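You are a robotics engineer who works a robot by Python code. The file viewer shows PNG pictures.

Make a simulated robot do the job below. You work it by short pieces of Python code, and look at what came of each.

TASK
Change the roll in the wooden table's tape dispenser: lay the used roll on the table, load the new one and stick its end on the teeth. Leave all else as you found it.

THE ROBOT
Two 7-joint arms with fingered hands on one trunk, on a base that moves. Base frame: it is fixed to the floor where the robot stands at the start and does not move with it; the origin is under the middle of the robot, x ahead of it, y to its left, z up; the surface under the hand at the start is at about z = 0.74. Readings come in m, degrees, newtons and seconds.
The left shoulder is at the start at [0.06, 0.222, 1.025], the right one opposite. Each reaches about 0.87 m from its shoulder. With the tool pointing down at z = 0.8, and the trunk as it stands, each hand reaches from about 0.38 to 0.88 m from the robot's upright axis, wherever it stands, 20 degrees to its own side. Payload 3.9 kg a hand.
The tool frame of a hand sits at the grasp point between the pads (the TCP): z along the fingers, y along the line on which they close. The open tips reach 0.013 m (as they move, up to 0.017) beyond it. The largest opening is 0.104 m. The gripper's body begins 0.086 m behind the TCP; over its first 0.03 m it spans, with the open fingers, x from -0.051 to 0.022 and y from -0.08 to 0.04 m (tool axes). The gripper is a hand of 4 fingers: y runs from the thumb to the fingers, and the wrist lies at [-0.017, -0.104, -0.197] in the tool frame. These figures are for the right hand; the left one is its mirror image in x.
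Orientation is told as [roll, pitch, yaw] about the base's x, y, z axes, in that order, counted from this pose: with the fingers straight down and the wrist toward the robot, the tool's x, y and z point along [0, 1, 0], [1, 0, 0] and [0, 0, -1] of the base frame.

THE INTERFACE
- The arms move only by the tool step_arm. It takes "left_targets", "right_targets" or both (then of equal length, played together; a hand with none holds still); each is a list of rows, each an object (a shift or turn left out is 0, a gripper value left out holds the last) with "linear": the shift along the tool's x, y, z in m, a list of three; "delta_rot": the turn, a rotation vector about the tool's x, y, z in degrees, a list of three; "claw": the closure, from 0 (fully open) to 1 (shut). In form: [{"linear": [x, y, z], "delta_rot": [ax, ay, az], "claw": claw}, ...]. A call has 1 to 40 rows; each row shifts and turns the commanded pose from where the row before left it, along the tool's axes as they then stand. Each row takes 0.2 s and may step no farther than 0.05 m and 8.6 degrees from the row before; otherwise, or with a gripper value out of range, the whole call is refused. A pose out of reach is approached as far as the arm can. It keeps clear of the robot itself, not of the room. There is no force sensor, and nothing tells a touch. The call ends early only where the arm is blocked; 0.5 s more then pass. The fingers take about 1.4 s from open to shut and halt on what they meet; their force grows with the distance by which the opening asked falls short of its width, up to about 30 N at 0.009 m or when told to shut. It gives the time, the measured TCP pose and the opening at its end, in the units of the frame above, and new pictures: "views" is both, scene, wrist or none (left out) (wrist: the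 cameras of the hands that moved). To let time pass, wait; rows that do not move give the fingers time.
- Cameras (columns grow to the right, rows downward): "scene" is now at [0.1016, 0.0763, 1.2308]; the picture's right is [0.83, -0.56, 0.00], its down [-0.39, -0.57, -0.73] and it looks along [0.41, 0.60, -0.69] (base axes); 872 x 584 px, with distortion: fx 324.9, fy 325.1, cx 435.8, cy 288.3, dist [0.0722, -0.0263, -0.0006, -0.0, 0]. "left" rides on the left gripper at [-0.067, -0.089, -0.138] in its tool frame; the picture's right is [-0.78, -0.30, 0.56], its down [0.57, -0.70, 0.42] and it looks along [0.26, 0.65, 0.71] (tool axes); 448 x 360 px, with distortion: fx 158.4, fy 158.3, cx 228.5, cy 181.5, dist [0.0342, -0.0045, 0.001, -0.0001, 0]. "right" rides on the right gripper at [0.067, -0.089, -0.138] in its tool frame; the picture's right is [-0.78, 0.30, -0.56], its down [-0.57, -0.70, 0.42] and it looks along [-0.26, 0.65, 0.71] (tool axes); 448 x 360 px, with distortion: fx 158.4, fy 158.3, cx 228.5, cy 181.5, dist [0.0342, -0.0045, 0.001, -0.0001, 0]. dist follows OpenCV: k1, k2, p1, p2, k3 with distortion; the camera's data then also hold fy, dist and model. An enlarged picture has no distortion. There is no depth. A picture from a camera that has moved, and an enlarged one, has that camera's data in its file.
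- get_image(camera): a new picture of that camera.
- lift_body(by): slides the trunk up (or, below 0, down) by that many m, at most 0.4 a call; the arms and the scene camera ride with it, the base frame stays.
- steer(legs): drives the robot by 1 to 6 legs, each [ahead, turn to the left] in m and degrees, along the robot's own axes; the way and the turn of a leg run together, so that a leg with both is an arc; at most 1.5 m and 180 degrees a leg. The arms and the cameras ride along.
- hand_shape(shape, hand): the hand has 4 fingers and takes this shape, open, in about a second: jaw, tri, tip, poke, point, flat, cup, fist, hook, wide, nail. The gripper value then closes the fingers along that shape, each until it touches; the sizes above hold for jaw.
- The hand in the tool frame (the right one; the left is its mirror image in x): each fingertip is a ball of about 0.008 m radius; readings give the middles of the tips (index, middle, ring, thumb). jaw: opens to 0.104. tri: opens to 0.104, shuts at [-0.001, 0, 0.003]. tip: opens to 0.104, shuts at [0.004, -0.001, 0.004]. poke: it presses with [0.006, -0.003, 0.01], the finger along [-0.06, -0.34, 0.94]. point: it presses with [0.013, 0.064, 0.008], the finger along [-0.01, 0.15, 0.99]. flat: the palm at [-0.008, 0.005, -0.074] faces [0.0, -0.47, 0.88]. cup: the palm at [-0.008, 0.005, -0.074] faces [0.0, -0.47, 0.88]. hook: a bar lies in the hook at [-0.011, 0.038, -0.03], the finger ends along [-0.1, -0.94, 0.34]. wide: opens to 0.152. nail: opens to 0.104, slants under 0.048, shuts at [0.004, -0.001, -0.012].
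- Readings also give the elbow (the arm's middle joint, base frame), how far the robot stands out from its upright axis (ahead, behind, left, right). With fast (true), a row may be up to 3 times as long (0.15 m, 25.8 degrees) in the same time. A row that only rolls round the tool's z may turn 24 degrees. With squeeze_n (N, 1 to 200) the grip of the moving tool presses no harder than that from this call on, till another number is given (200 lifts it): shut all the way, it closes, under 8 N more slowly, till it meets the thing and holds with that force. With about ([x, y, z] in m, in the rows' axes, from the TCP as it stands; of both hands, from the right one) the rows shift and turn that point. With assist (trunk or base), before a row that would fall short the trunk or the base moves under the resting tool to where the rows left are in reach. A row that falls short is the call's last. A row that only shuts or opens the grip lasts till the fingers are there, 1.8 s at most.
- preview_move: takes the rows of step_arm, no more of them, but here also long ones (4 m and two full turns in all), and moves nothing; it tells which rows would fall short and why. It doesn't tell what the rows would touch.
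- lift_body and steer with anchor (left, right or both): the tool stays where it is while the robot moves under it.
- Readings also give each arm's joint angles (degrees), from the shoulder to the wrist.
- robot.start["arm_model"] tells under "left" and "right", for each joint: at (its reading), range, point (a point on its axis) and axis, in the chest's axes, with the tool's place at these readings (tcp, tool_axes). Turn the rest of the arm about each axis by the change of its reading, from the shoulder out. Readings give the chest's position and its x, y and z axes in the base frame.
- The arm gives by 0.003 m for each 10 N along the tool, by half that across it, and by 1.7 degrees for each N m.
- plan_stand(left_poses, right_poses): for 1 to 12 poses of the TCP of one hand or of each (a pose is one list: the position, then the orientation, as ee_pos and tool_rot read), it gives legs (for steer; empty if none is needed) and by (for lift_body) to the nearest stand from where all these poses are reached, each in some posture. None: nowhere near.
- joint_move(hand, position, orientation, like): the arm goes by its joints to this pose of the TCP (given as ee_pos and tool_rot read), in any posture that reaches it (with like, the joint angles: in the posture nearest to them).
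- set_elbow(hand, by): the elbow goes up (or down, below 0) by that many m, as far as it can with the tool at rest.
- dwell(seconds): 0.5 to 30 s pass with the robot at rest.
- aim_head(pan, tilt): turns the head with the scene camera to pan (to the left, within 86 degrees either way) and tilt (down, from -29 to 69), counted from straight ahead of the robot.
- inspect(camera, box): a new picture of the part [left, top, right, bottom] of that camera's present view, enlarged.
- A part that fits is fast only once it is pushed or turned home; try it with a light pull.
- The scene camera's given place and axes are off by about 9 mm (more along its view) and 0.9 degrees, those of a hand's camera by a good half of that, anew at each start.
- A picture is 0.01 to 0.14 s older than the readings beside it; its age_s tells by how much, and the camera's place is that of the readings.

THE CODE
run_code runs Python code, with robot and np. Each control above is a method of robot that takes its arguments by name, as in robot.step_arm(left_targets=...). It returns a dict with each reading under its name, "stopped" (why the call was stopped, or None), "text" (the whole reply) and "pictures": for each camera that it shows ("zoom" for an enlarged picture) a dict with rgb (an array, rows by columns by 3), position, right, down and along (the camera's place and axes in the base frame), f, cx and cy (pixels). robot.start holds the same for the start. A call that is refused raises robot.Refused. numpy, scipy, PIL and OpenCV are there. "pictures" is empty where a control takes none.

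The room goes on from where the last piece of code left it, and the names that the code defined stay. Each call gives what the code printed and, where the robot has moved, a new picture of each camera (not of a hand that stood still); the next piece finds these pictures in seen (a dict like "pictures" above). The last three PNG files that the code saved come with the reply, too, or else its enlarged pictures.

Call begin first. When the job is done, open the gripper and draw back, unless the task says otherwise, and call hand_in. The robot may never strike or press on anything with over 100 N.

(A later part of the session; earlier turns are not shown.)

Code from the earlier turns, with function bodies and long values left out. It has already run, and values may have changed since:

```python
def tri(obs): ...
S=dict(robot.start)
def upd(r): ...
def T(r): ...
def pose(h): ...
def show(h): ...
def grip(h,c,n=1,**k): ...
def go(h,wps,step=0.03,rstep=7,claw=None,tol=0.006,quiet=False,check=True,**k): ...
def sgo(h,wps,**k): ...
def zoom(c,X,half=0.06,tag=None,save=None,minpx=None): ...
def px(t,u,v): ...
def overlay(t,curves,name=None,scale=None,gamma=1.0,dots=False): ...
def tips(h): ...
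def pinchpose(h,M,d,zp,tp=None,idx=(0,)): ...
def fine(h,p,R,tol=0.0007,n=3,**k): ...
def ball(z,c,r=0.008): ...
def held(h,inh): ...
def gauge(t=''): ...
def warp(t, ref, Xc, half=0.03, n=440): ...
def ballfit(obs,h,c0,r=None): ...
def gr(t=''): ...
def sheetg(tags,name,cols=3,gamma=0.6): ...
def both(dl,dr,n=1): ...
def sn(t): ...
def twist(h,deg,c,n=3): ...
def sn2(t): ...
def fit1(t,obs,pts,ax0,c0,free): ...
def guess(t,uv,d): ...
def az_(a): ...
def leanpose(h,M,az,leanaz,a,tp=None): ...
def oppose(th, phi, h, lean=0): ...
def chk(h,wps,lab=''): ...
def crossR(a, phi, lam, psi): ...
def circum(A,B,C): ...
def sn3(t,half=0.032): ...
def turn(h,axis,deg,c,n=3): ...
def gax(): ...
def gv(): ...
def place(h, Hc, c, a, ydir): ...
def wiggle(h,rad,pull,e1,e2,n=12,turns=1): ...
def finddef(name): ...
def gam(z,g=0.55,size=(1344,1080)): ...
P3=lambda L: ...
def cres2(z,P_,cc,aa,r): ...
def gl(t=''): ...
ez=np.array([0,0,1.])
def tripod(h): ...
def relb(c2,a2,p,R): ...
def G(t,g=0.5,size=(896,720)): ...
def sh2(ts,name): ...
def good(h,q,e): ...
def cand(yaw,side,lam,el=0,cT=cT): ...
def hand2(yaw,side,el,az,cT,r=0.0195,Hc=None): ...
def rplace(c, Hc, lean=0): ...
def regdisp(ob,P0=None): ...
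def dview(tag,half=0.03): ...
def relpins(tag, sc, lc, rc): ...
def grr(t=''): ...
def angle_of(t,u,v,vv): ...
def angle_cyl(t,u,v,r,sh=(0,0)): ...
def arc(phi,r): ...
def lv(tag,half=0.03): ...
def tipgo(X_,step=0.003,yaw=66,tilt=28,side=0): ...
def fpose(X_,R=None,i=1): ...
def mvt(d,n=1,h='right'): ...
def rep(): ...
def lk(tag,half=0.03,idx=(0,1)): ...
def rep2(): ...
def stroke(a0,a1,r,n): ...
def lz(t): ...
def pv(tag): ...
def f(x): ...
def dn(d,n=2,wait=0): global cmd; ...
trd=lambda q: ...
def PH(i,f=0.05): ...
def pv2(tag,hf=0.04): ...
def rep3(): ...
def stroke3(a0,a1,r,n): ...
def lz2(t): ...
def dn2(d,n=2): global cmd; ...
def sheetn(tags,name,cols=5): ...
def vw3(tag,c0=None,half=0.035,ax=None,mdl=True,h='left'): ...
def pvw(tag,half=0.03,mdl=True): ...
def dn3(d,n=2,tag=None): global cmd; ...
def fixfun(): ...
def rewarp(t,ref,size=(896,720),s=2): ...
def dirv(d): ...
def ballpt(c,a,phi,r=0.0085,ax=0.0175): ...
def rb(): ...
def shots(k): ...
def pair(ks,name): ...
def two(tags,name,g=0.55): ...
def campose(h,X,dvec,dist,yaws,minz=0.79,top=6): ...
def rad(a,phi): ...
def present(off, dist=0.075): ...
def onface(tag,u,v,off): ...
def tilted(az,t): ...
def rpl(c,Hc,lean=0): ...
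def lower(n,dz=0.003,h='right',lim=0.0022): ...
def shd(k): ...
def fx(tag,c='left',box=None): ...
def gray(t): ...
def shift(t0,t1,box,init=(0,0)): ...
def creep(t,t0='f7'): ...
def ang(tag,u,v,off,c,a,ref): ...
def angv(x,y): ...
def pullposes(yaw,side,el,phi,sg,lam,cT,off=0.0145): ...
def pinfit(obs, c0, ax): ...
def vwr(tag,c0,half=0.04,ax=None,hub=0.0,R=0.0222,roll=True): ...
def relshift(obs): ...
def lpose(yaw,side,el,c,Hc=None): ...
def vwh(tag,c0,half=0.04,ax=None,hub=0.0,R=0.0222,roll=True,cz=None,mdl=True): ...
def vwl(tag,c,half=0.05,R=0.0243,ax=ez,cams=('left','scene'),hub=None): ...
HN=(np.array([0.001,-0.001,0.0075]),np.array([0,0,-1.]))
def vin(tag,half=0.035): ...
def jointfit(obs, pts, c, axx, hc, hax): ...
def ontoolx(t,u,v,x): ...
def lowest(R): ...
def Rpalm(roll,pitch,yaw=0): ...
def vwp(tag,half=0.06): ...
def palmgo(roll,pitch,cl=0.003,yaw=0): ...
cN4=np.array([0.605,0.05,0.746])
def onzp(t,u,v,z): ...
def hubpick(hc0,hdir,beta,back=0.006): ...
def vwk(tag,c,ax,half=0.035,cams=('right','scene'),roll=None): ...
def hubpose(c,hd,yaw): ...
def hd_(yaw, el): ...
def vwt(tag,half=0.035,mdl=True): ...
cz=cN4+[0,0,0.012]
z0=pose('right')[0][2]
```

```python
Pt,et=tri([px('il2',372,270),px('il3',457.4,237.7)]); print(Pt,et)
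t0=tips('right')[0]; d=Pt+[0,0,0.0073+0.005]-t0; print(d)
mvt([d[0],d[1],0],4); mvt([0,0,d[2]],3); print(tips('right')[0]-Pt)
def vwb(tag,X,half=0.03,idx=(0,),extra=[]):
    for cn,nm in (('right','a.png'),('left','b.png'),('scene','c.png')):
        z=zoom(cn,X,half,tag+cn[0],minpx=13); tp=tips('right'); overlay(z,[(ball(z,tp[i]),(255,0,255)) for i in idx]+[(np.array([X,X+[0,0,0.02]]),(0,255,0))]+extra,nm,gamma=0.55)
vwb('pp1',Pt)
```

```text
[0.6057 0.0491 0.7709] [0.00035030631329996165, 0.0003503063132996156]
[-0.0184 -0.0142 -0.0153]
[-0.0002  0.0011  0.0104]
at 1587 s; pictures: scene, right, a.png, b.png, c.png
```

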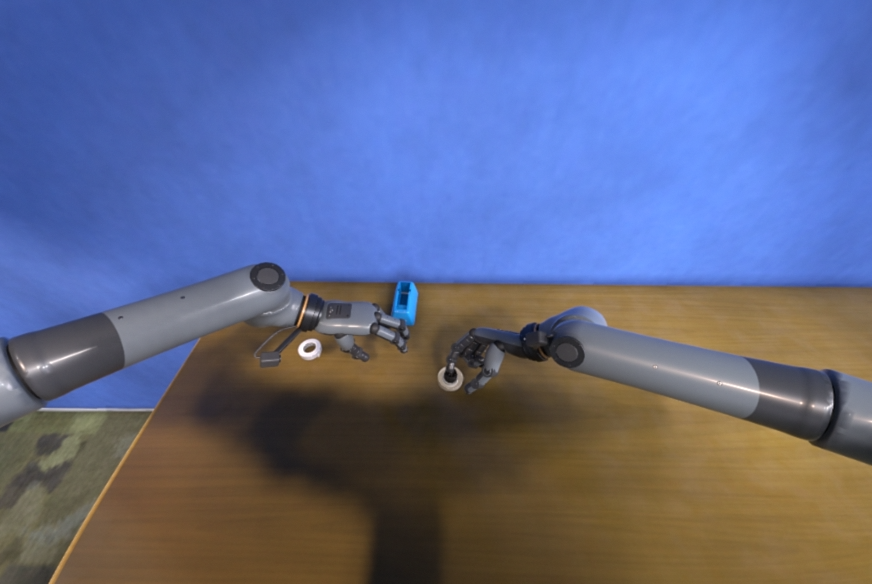

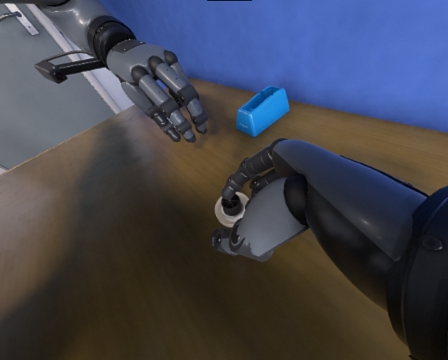

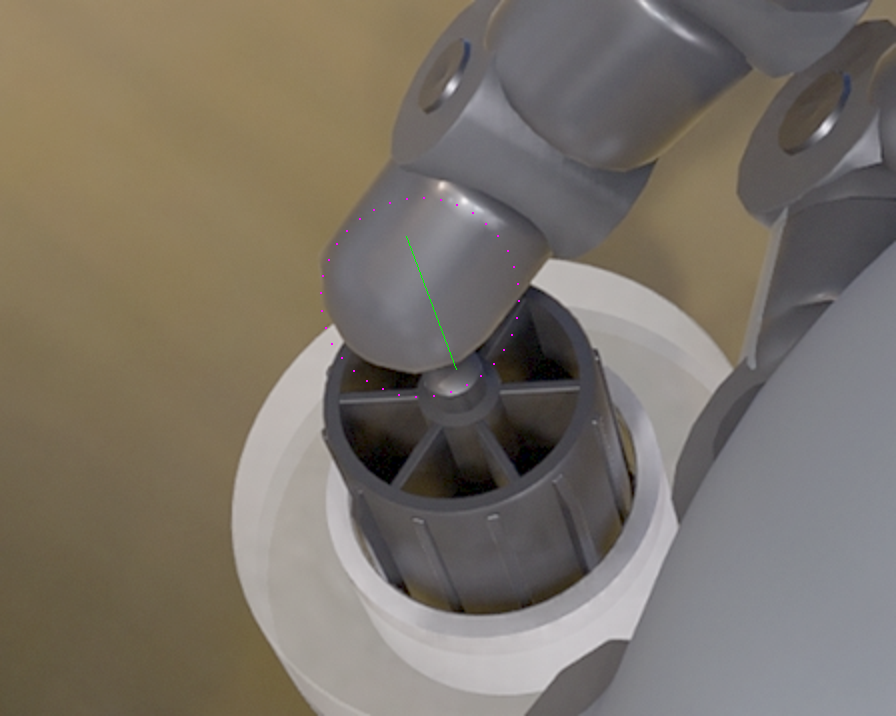

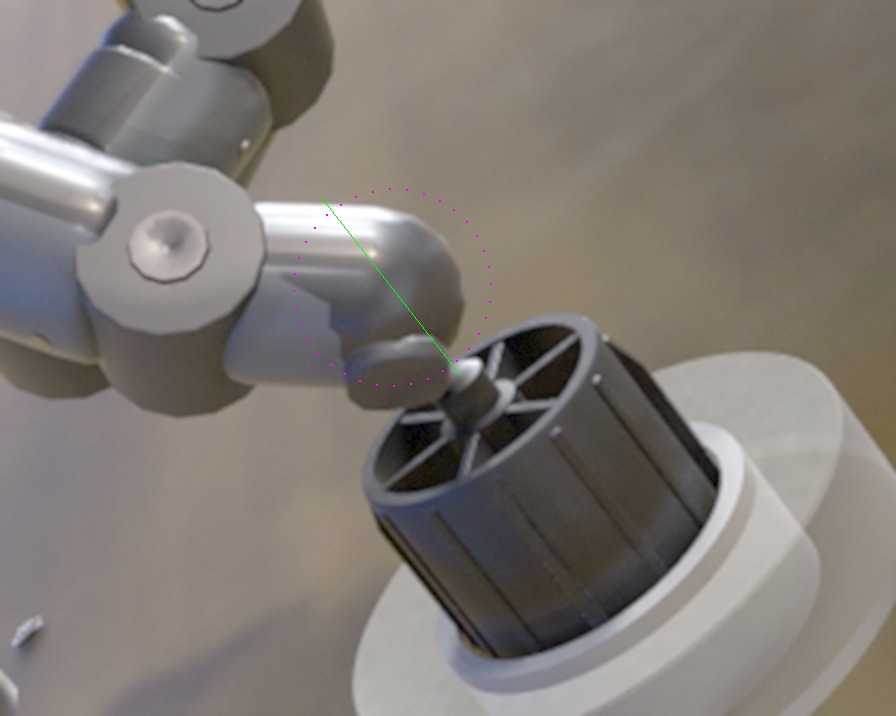

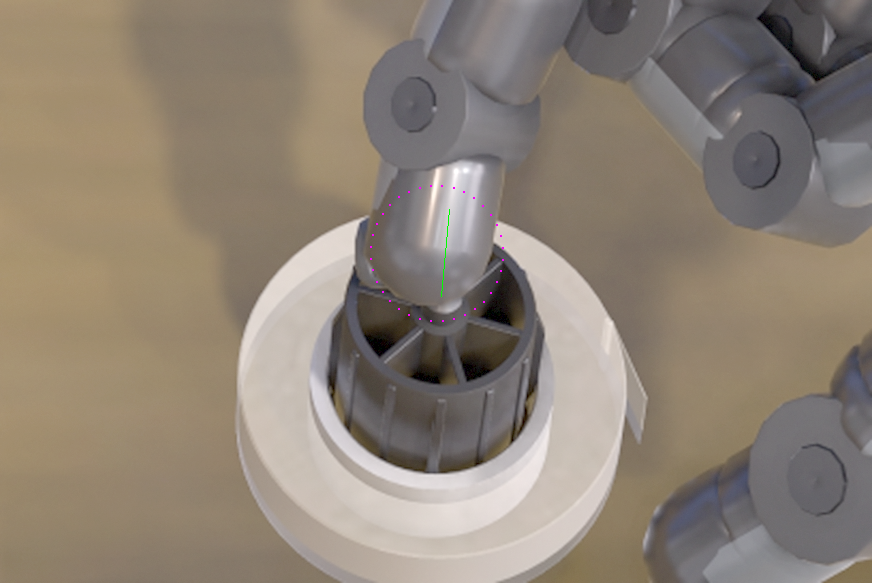

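```python
mvt([-0.0009,-0.0014,0],1); z0=pose('right')[0][2]
for i in range(4):
    mvt([0,0,-0.0018],3); print(i,round((z0-pose('right')[0][2])*1e3,1),np.array(S['right_fingertips'])[0].tolist())
    zoom('left',cz+[0,0,0.004],0.032,'il%d'%i,minpx=13)
two(['il%d'%i for i in range(4)],'a.png',0.55)
```

```text
0 3.6 [0.0082, 0.0237, 0.0049]
1 3.0 [0.0082, 0.0237, 0.0049]
2 4.0 [0.0085, 0.0251, 0.0047]
3 6.5 [0.0089, 0.0235, 0.0037]
at 1591 s; pictures: scene, right, a.png
```

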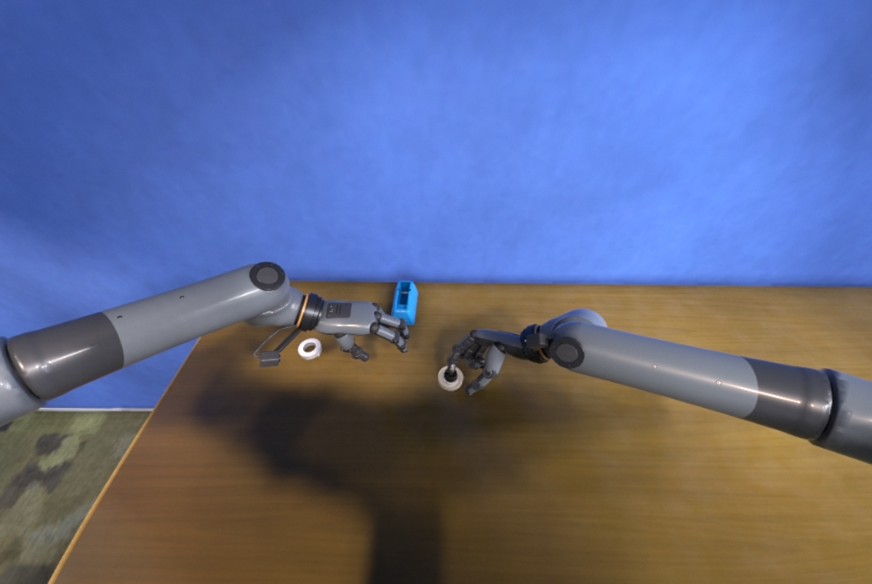

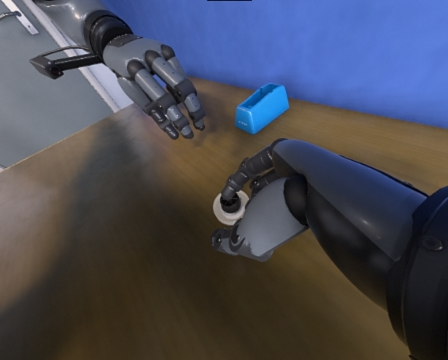

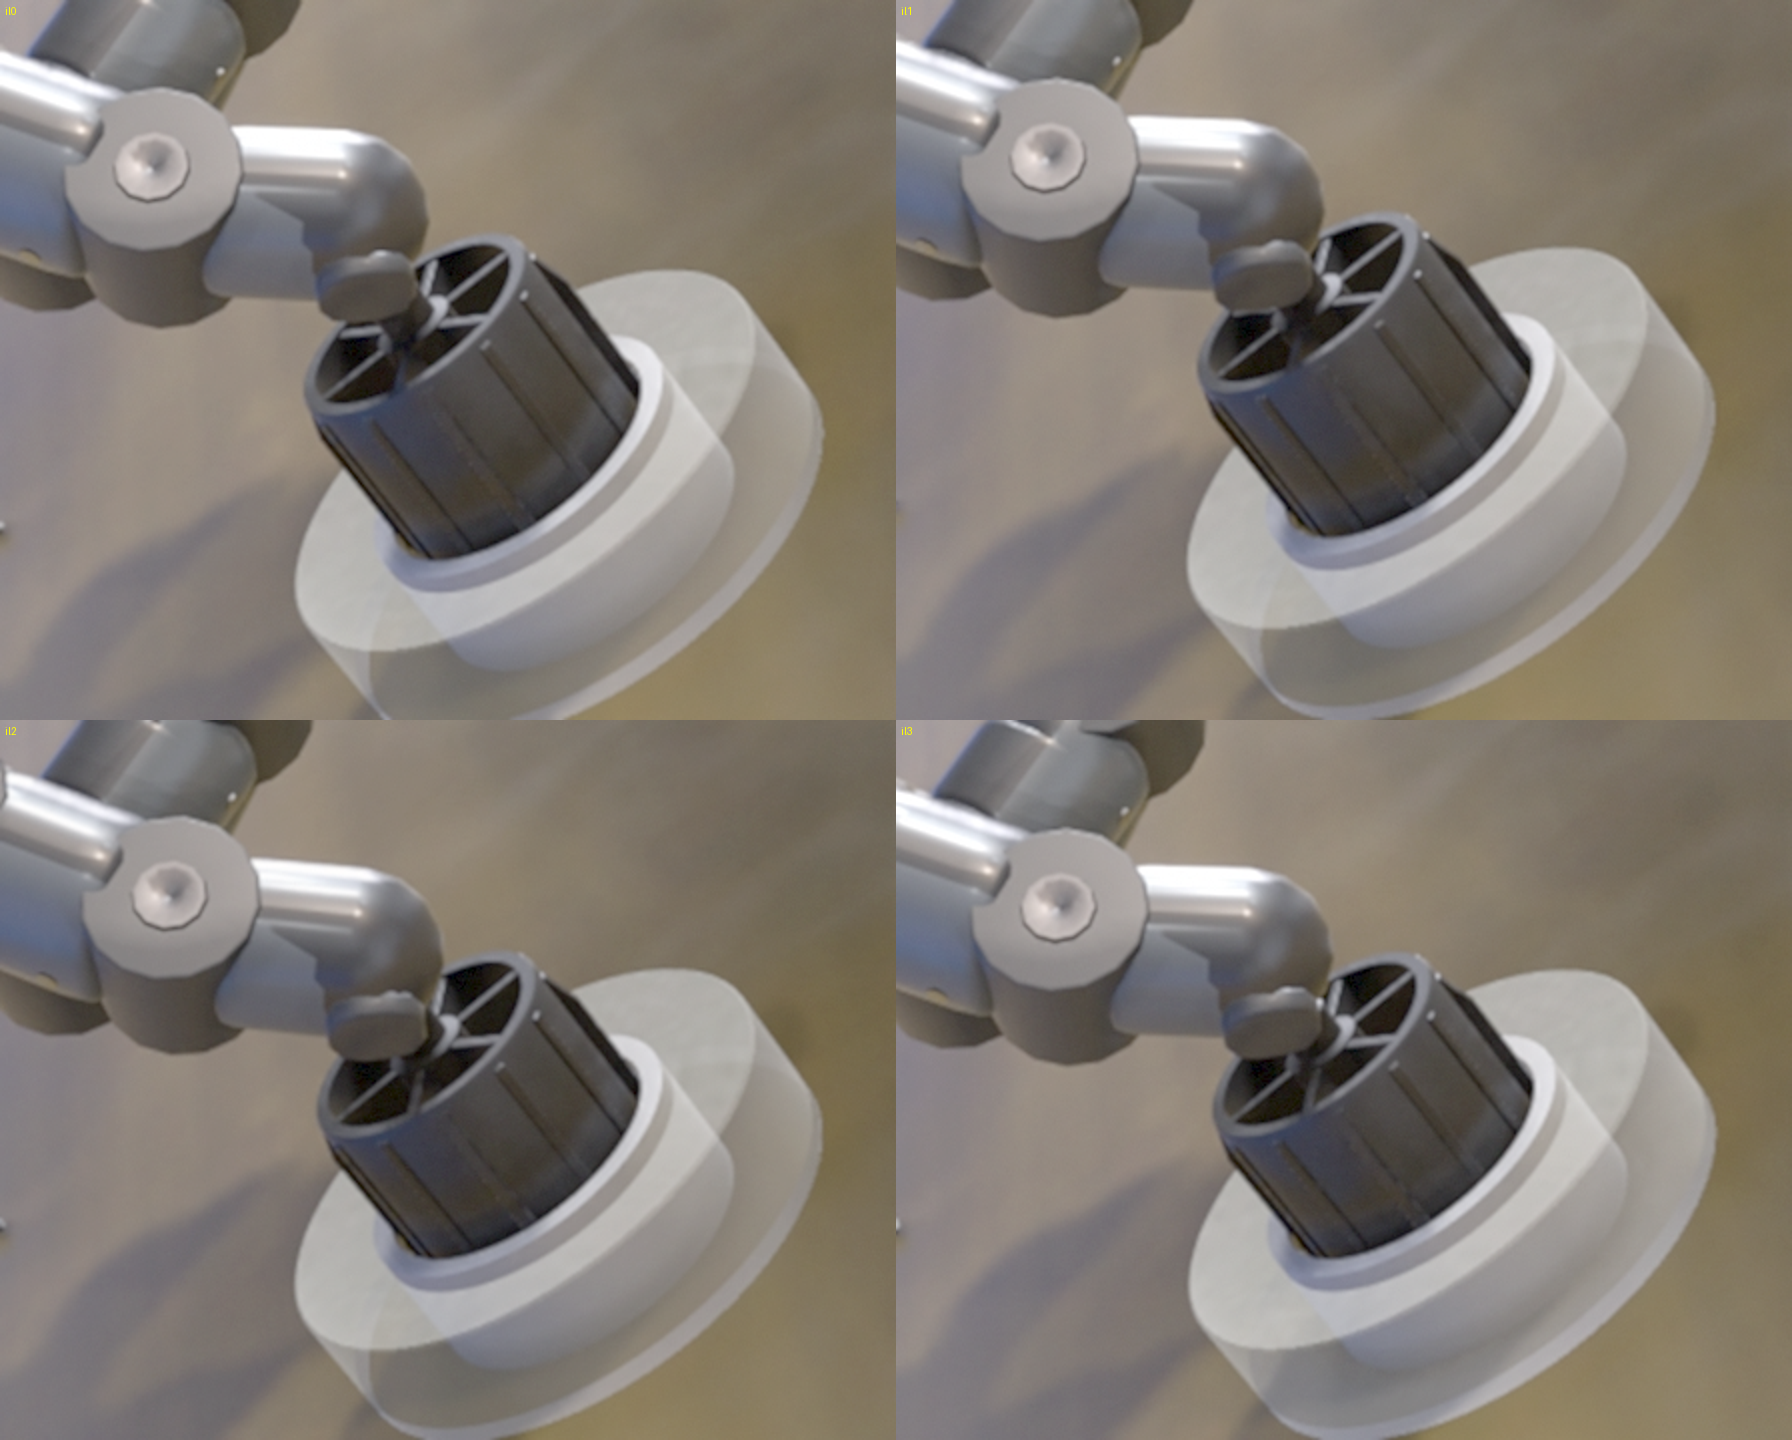

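```python
mvt([0,0,0.012],3); mvt([0,0,0.03],3)
wp=[(np.array([0.64,-0.08,0.86]),T([35,0,45])),(np.array([0.68,-0.10,0.89]),T([15,-30,75]))]
chk('right',wp); go('right',wp,step=0.025,rstep=6)
cN5=np.array([0.6045,0.0497,0.746])
pG,RG=place('left',HN,cN5,ez,az_(10))
wp=[(np.array([0.63,0.13,0.83]),T([0,0,-40])),(pG+[0,0,0.06],RG),(pG+[0,0,0.04],RG)]
chk('left',wp); sgo('left',wp,step=0.02,rstep=7); fine('left',pG+[0,0,0.035],RG)
vwl('ng6',cN5,cams=('left','right'),hub=0.0086)
```

```text
right [ 32.  63. -28.  91. 134. -69. -61.] err 0.0 elb [ 0.36 -0.38  1.03] maxflex 117.0 min|q6| 41.0
right pos [ 0.6795 -0.1031  0.8879] rpy [ 15.5 -30.3  74.6] gap 0.033 q [33.8, 64.6, -30.1, 90.2, 136.9, -68.7, -62.4] elbow [ 0.3608 -0.3791  1.0356] t 1595.9
 left [  40.   25.  -71.  115.    9. -101.   91.] err 0.0 elb [0.42 0.38 0.93] maxflex 129.0 min|q6| 27.0
left pos [0.6062 0.048  0.793 ] rpy [ 0.1 -0.1 10.2] gap 0.0693 q [50.6, 30.1, -78.2, 117.0, 17.7, -98.7, 101.2] elbow [0.4482 0.3881 0.9703] t 1599.6
left pos [0.6062 0.0507 0.7882] rpy [ 0.1 -0.1  9.6] gap 0.0693 q [50.5, 30.8, -79.2, 116.7, 17.4, -97.2, 101.4] elbow [0.4515 0.3928 0.9717] t 1601.3
at 1601 s; pictures: scene, right, left, a.png, b.png
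```

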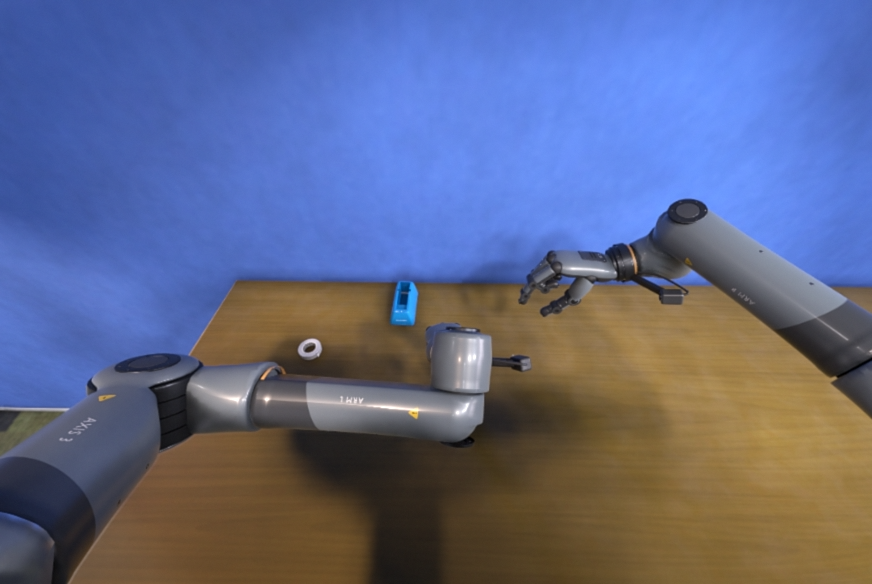

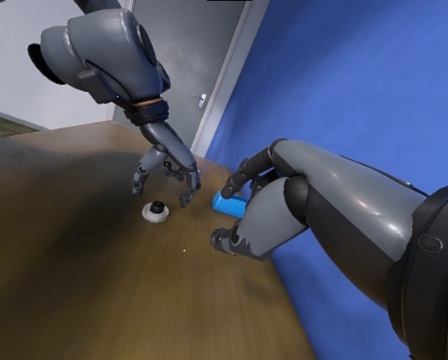

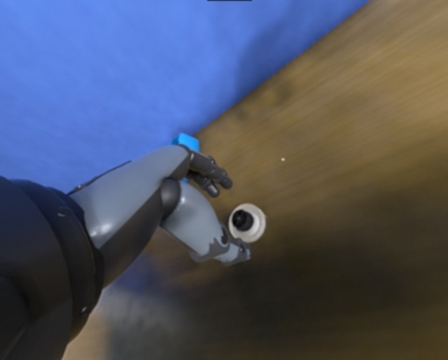

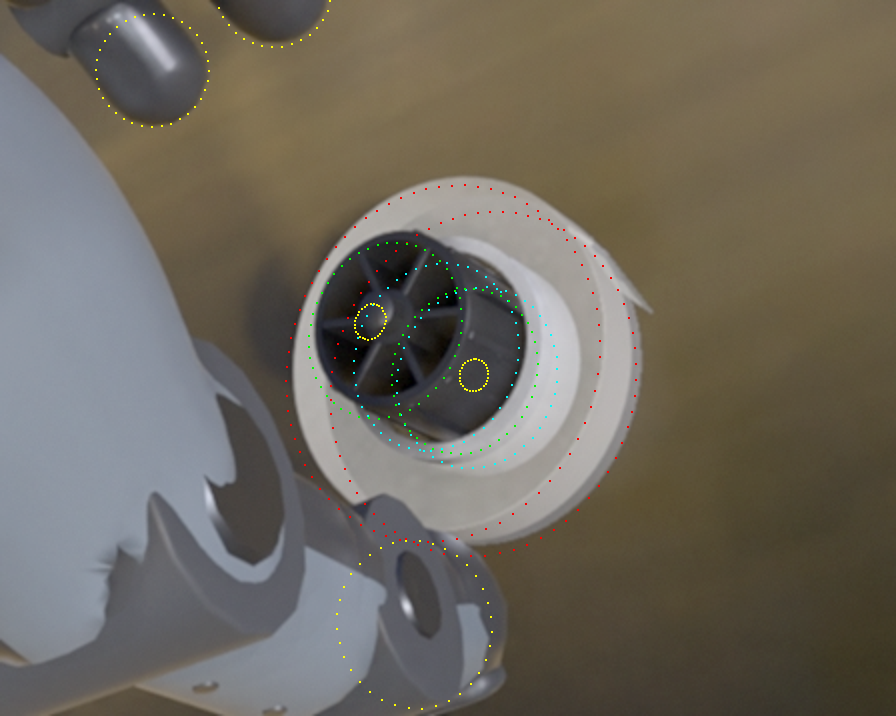

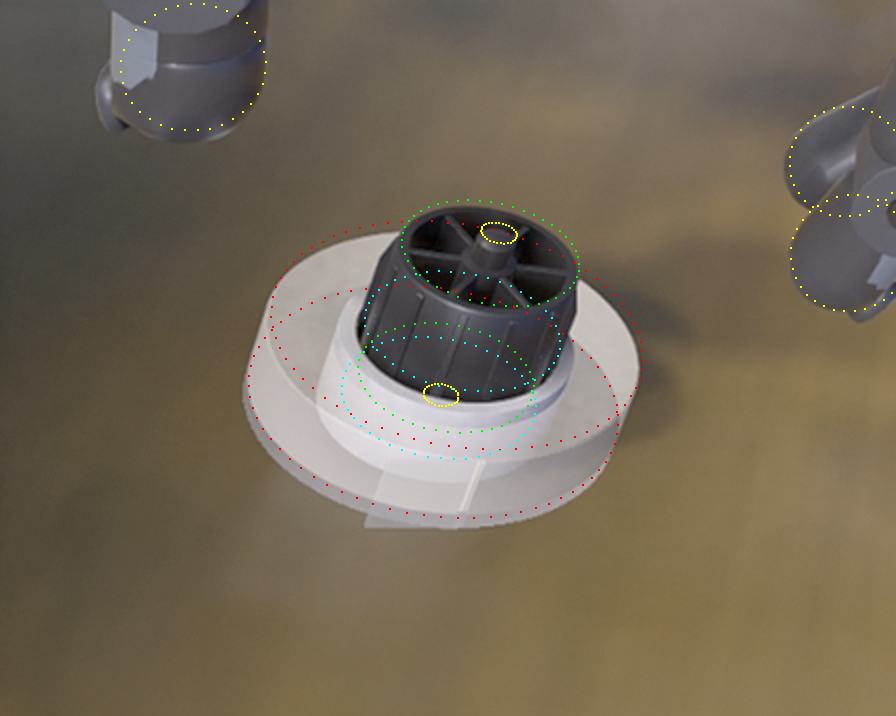

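```python
mvt([0.0005,-0.0008,-0.029],6,'left'); show('left')
lower(5,0.0015,'left',lim=0.0016); show('left')
grip('left',1.0,1,squeeze_n=10); upd(robot.dwell(seconds=0.7)); show('left'); print(np.array(S['left_fingertips'])[[0,1,3]])
zg=pose('left')[0][2]
mvt([0,0,0.008],4,'left'); grip('left',1.0,1,squeeze_n=15); upd(robot.dwell(seconds=0.5)); print(np.array(S['left_fingertips'])[[0,1,3]])
HN3=(np.array([0.0,-0.001,zg-0.746]),np.array([0,0,-1.])); c,axx=held('left',HN3); vwl('ng7',c,ax=axx,cams=('left','right'),hub=0.0086)
```

```text
left pos [0.6068 0.0499 0.7594] rpy [ 0.1 -0.1  9.6] gap 0.0693 q [48.8, 29.9, -81.5, 113.3, 14.7, -94.0, 102.2] elbow [0.4436 0.3938 0.9613] t 1603.0
z 0.7584 lag 0.5
z 0.7573 lag 0.9
z 0.7561 lag 1.2
z 0.7537 lag 0.3
z 0.7535 lag 1.6
left pos [0.6061 0.0491 0.7535] rpy [ 0.1 -0.1  9.6] gap 0.0693 q [48.4, 29.7, -81.9, 112.5, 14.2, -93.3, 102.3] elbow [0.4419 0.3935 0.9589] t 1605.7
left pos [0.606  0.0489 0.7536] rpy [ 0.1 -0.1  9.6] gap 0.0392 q [48.4, 29.7, -81.9, 112.5, 14.2, -93.3, 102.4] elbow [0.4444 0.3938 0.9616] t 1608.2
[[-0.0086  0.0257  0.0038]
 [ 0.0108  0.0267  0.004 ]
 [ 0.0002 -0.0326  0.0032]]
[[-0.0086  0.0257  0.0038]
 [ 0.0114  0.0243  0.0032]
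 [ 0.0005 -0.0322  0.0032]]
at 1610 s; pictures: scene, left, a.png, b.png
```

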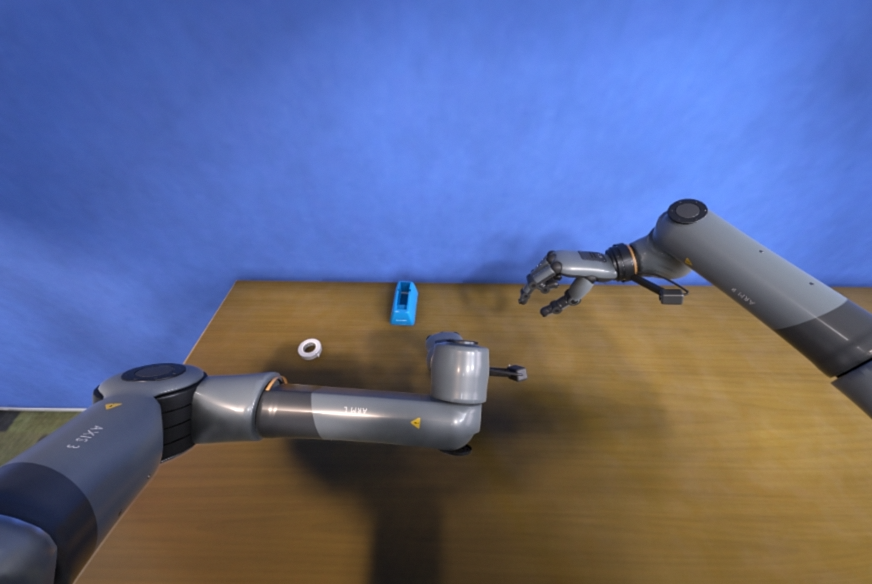

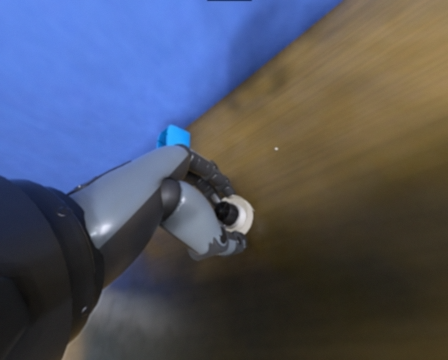

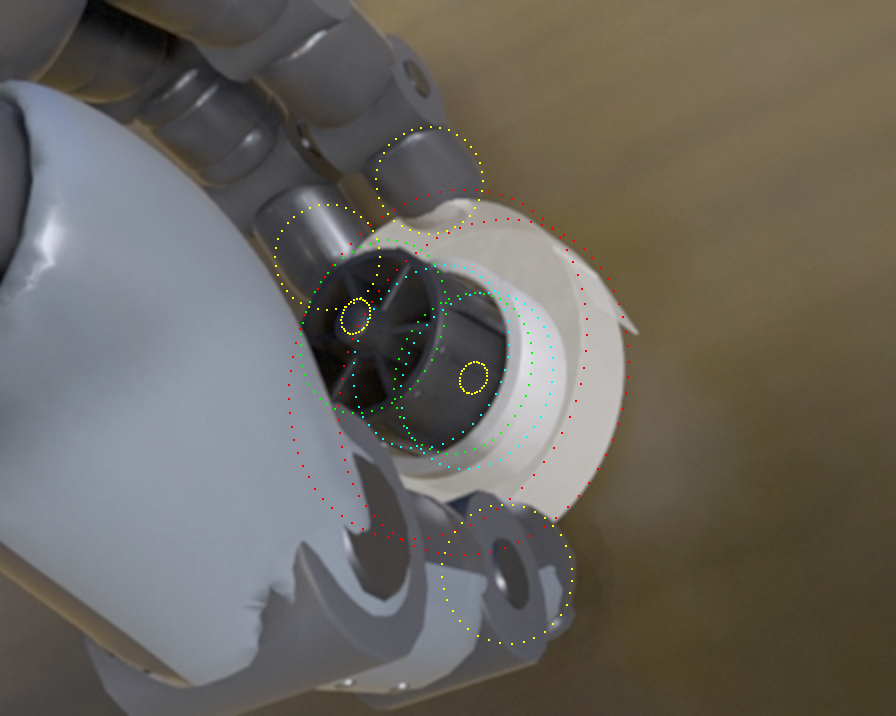

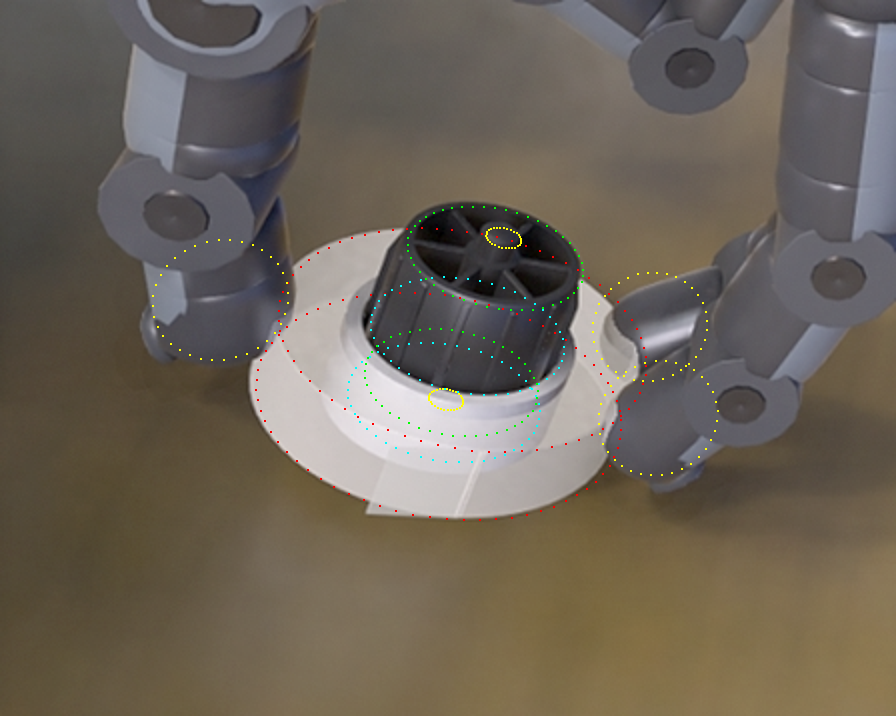

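```python
cT=np.array([0.66,0.06,0.835])
a,pL,RL=lpose(15,55,-20,cT,HN3)
wp=[(np.array([0.625,0.055,0.79]),T([-10,5,12])),(pL,RL)]
chk('left',wp); sgo('left',wp,step=0.012,rstep=4); fine('left',pL,RL)
grip('right',0.42,1,squeeze_n=11); upd(robot.dwell(seconds=0.5)); tp42=np.array(S['right_fingertips'])
pl,Rl=pose('left'); c5,a=held('left',HN3); az=105
e_=np.cos(np.radians(az))*Rl[:,1]-np.sin(np.radians(az))*Rl[:,0]; e_-=a*(a@e_); e_/=np.linalg.norm(e_)
_,Rq=pinchpose('right',c5,a,-e_,tp=tp42); pq=c5+a*0.0355-Rq@tp42[0]
go('right',[(pq+e_*0.07-a*0.04,Rq),(pq+e_*0.07,Rq)],step=0.02,rstep=7)
fine('right',pq+e_*0.03,Rq,step=0.01)
vwr('pv1',c5,half=0.05,hub=0.0086,R=0.0243,ax=a)
```

```text
left [ 24.  46. -52. 122.  24. -48. 116.] err 0.0 elb [0.34 0.49 0.94] maxflex 123.0 min|q6| 48.0
left pos [0.6599 0.0675 0.8378] rpy [-55.   19.5  15. ] gap 0.038 q [23.6, 46.5, -51.9, 122.5, 23.6, -48.1, 116.0] elbow [0.3394 0.4873 0.9379] t 1614.1
left pos [0.6607 0.0668 0.8381] rpy [-54.8  19.9  14.9] gap 0.038 q [23.8, 46.4, -51.9, 122.3, 24.1, -48.3, 115.9] elbow [0.3363 0.4871 0.9382] t 1615.6
right pos [0.677  0.0198 0.8938] rpy [ 13.8 -32.6  82.2] gap 0.0623 q [41.7, 54.0, -37.1, 94.2, 130.5, -62.1, -57.5] elbow [ 0.4032 -0.3378  1.0152] t 1618.7
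right pos [0.6705 0.0401 0.8589] rpy [ 13.8 -32.7  82.5] gap 0.0623 q [40.0, 50.2, -39.2, 93.1, 127.7, -60.2, -59.7] elbow [ 0.4056 -0.3288  0.9951] t 1621.0
at 1621 s; pictures: scene, right, left, a.png, b.png, c.png
```

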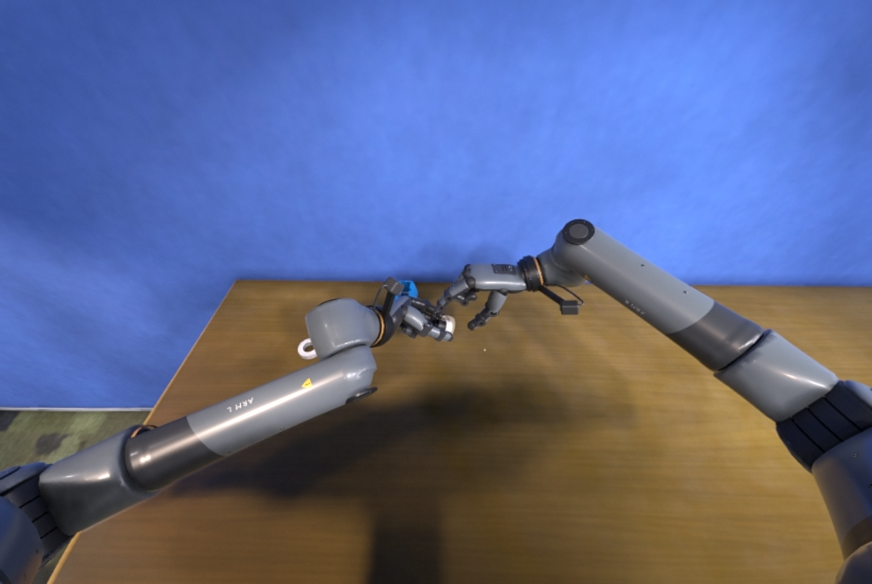

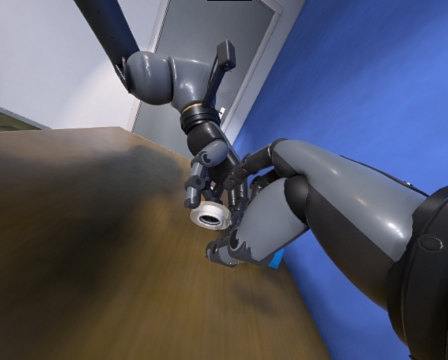

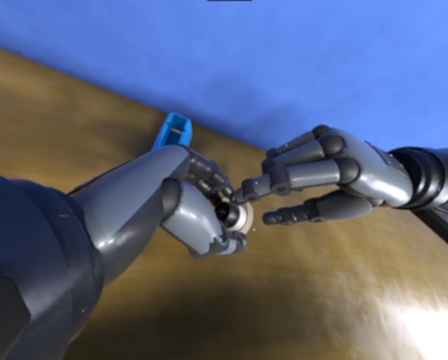

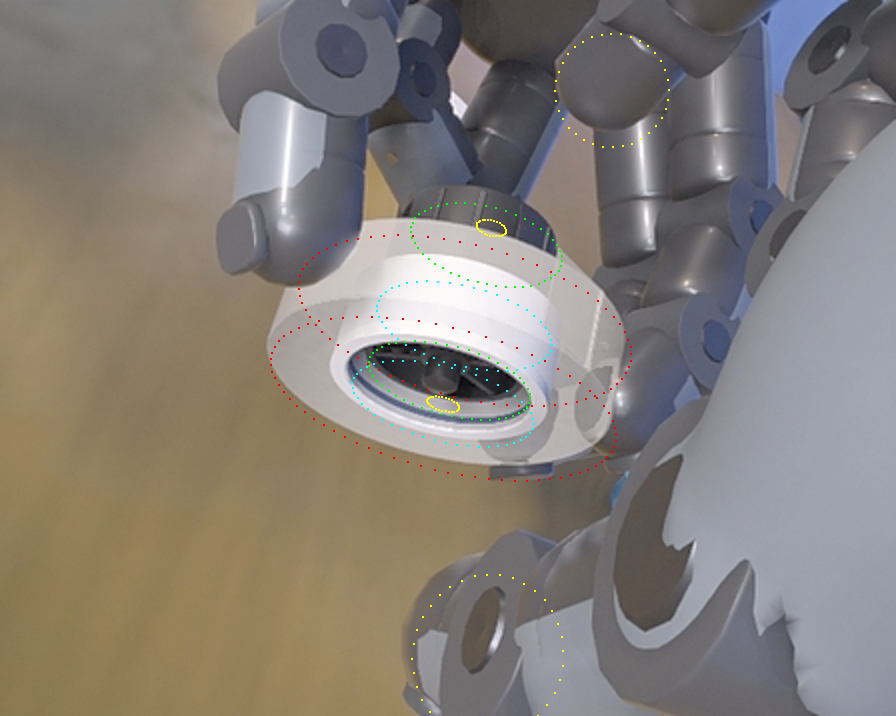

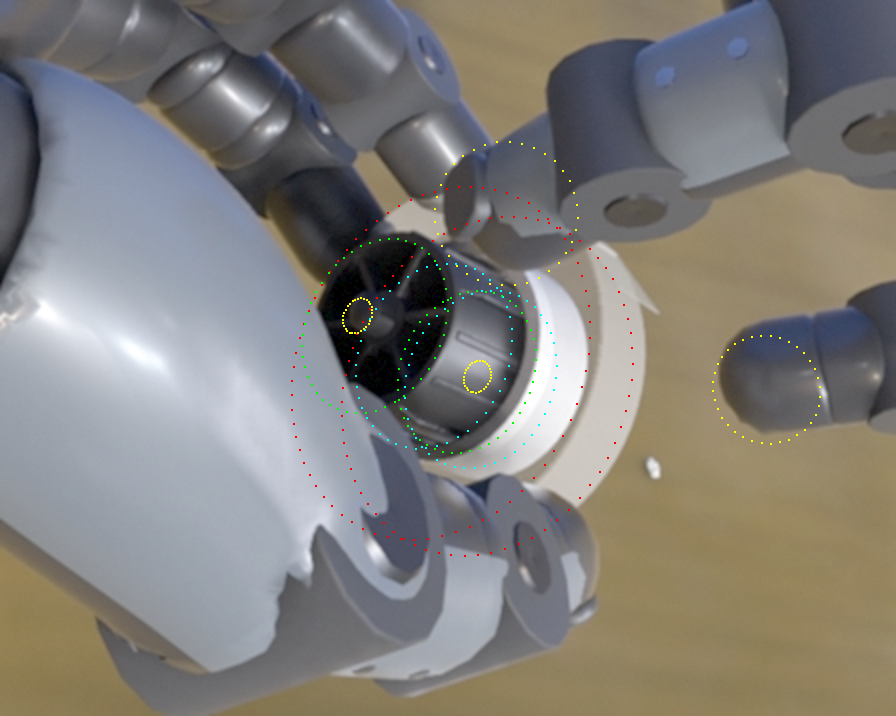

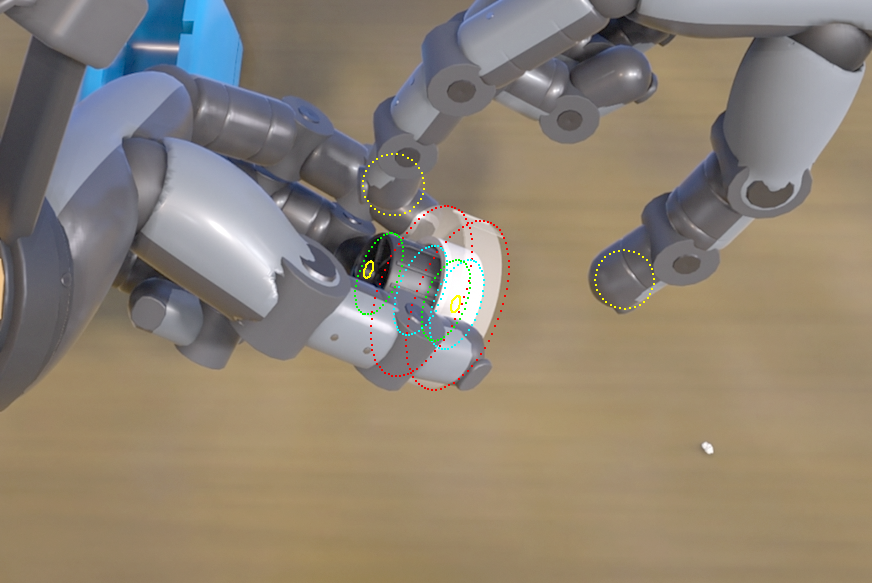

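```python
mvt(a*0.001,1); mvt(-e_*0.018,3); mvt(-e_*0.012,3); print(np.array(S['right_fingertips'])[[0,1,3]].tolist(),(Rl.T@(pose('left')[0]-pl)*1e3).round(1),(Rl.T@(tips('right')[0]-c5)*1e3).round(1))
vwr('pv2',c5+a*0.008,half=0.04,hub=0.0006,R=0.0243,ax=a,roll=False)
```

```text
[[0.0099, 0.0368, 0.0049], [-0.0109, -0.0029, -0.0468], [-0.0002, -0.0392, 0.0027]] [ 0.1  0.1 -0. ] [  0.3  -1.2 -35.1]
at 1624 s; pictures: scene, right, a.png, b.png, c.png
```

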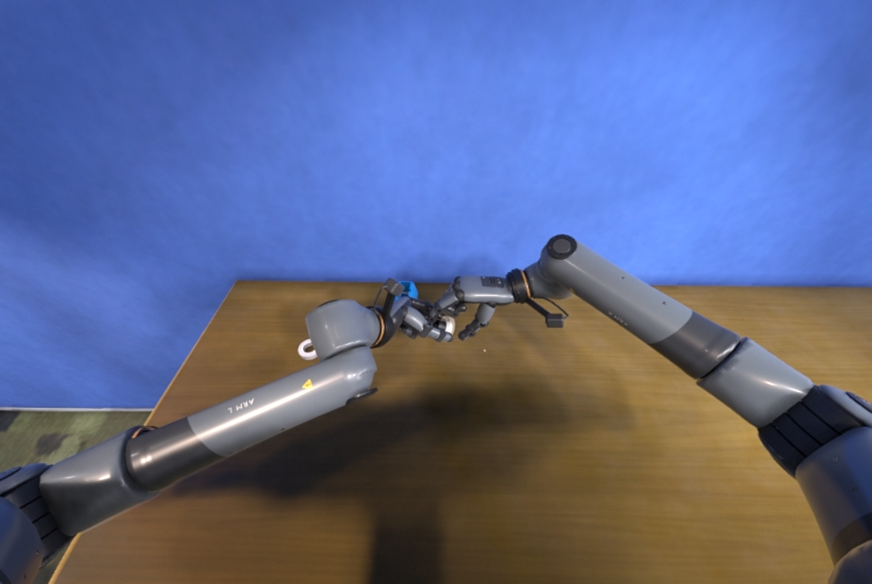

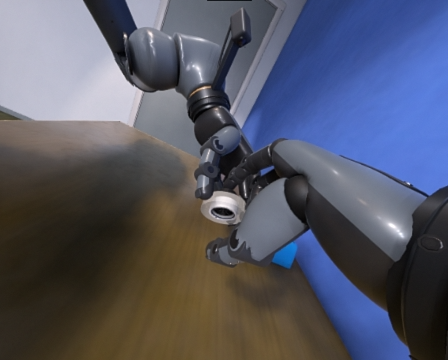

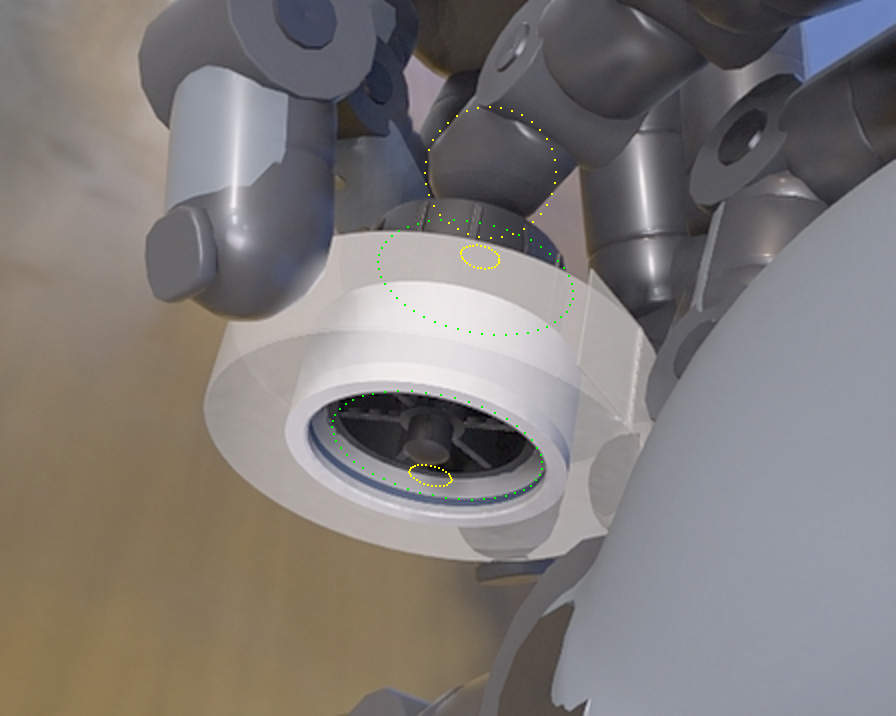

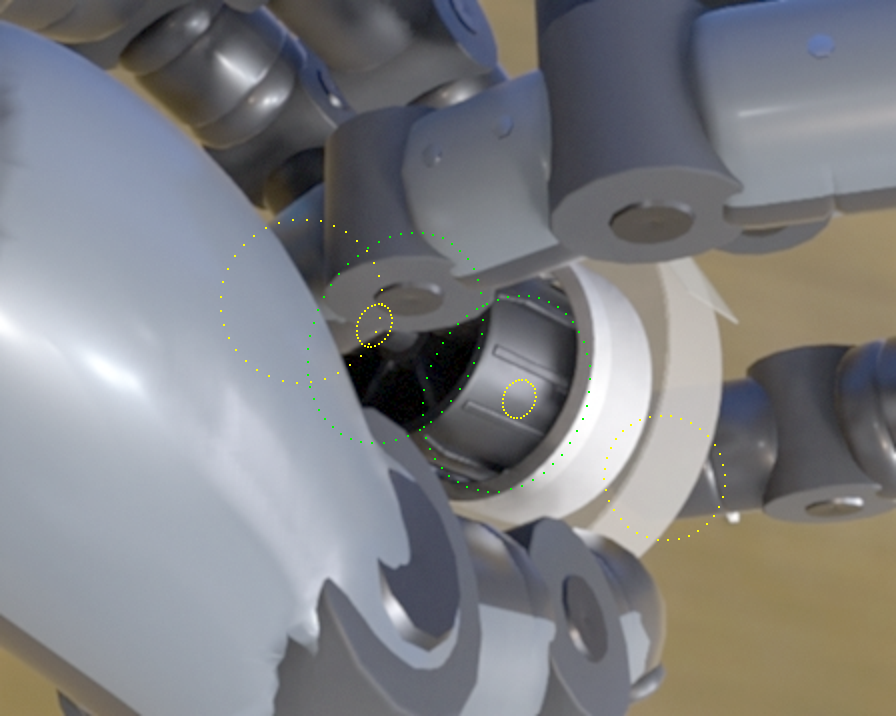

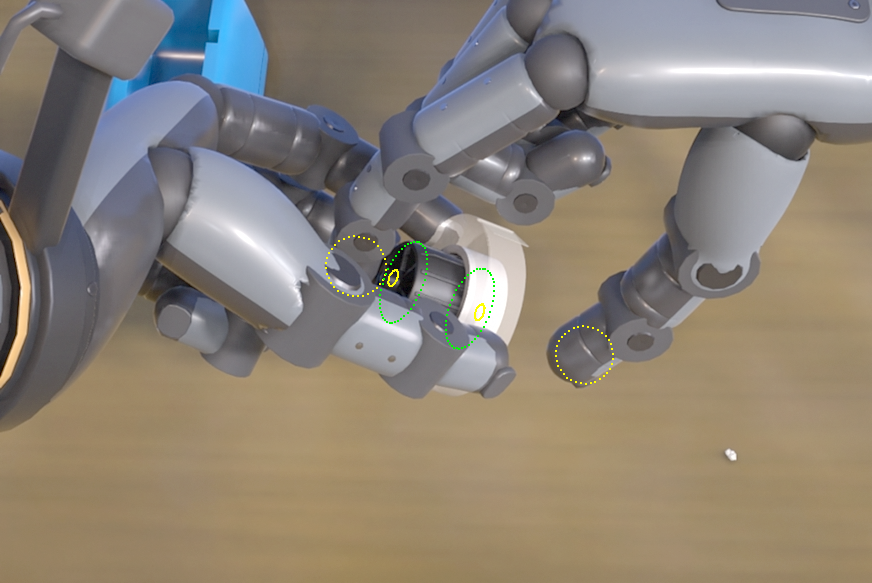

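```python
tg=[]
for i,d in enumerate((0.005,0.002,0.002,0.002)):
    mvt(-a*d,3); print(i,(Rl.T@(tips('right')[0]-c5)*1e3).round(1),np.array(S['right_fingertips'])[0],'L',(Rl.T@(pose('left')[0]-pl)*1e3).round(1))
    zoom('right',c5,0.035,'pq%d'%i); tg.append('pq%d'%i)
two(tg,'a.png',0.6); zoom('left',c5,0.035,'pql'); overlay('pql',[],'b.png',gamma=0.55)
```

```text
0 [  0.6   0.8 -31. ] [0.0097 0.038  0.0051] L [ 0.1 -0.   0.3]
1 [  0.4   0.1 -27.3] [0.0098 0.0368 0.0043] L [-0.1 -0.   0.3]
2 [  2.2   0.1 -26.6] [0.0104 0.0361 0.0054] L [0.1 0.1 0.2]
3 [ -0.2  -0.9 -24.3] [0.01   0.0365 0.0034] L [-0.   0.   0.2]
at 1627 s; pictures: scene, right, a.png, b.png
```

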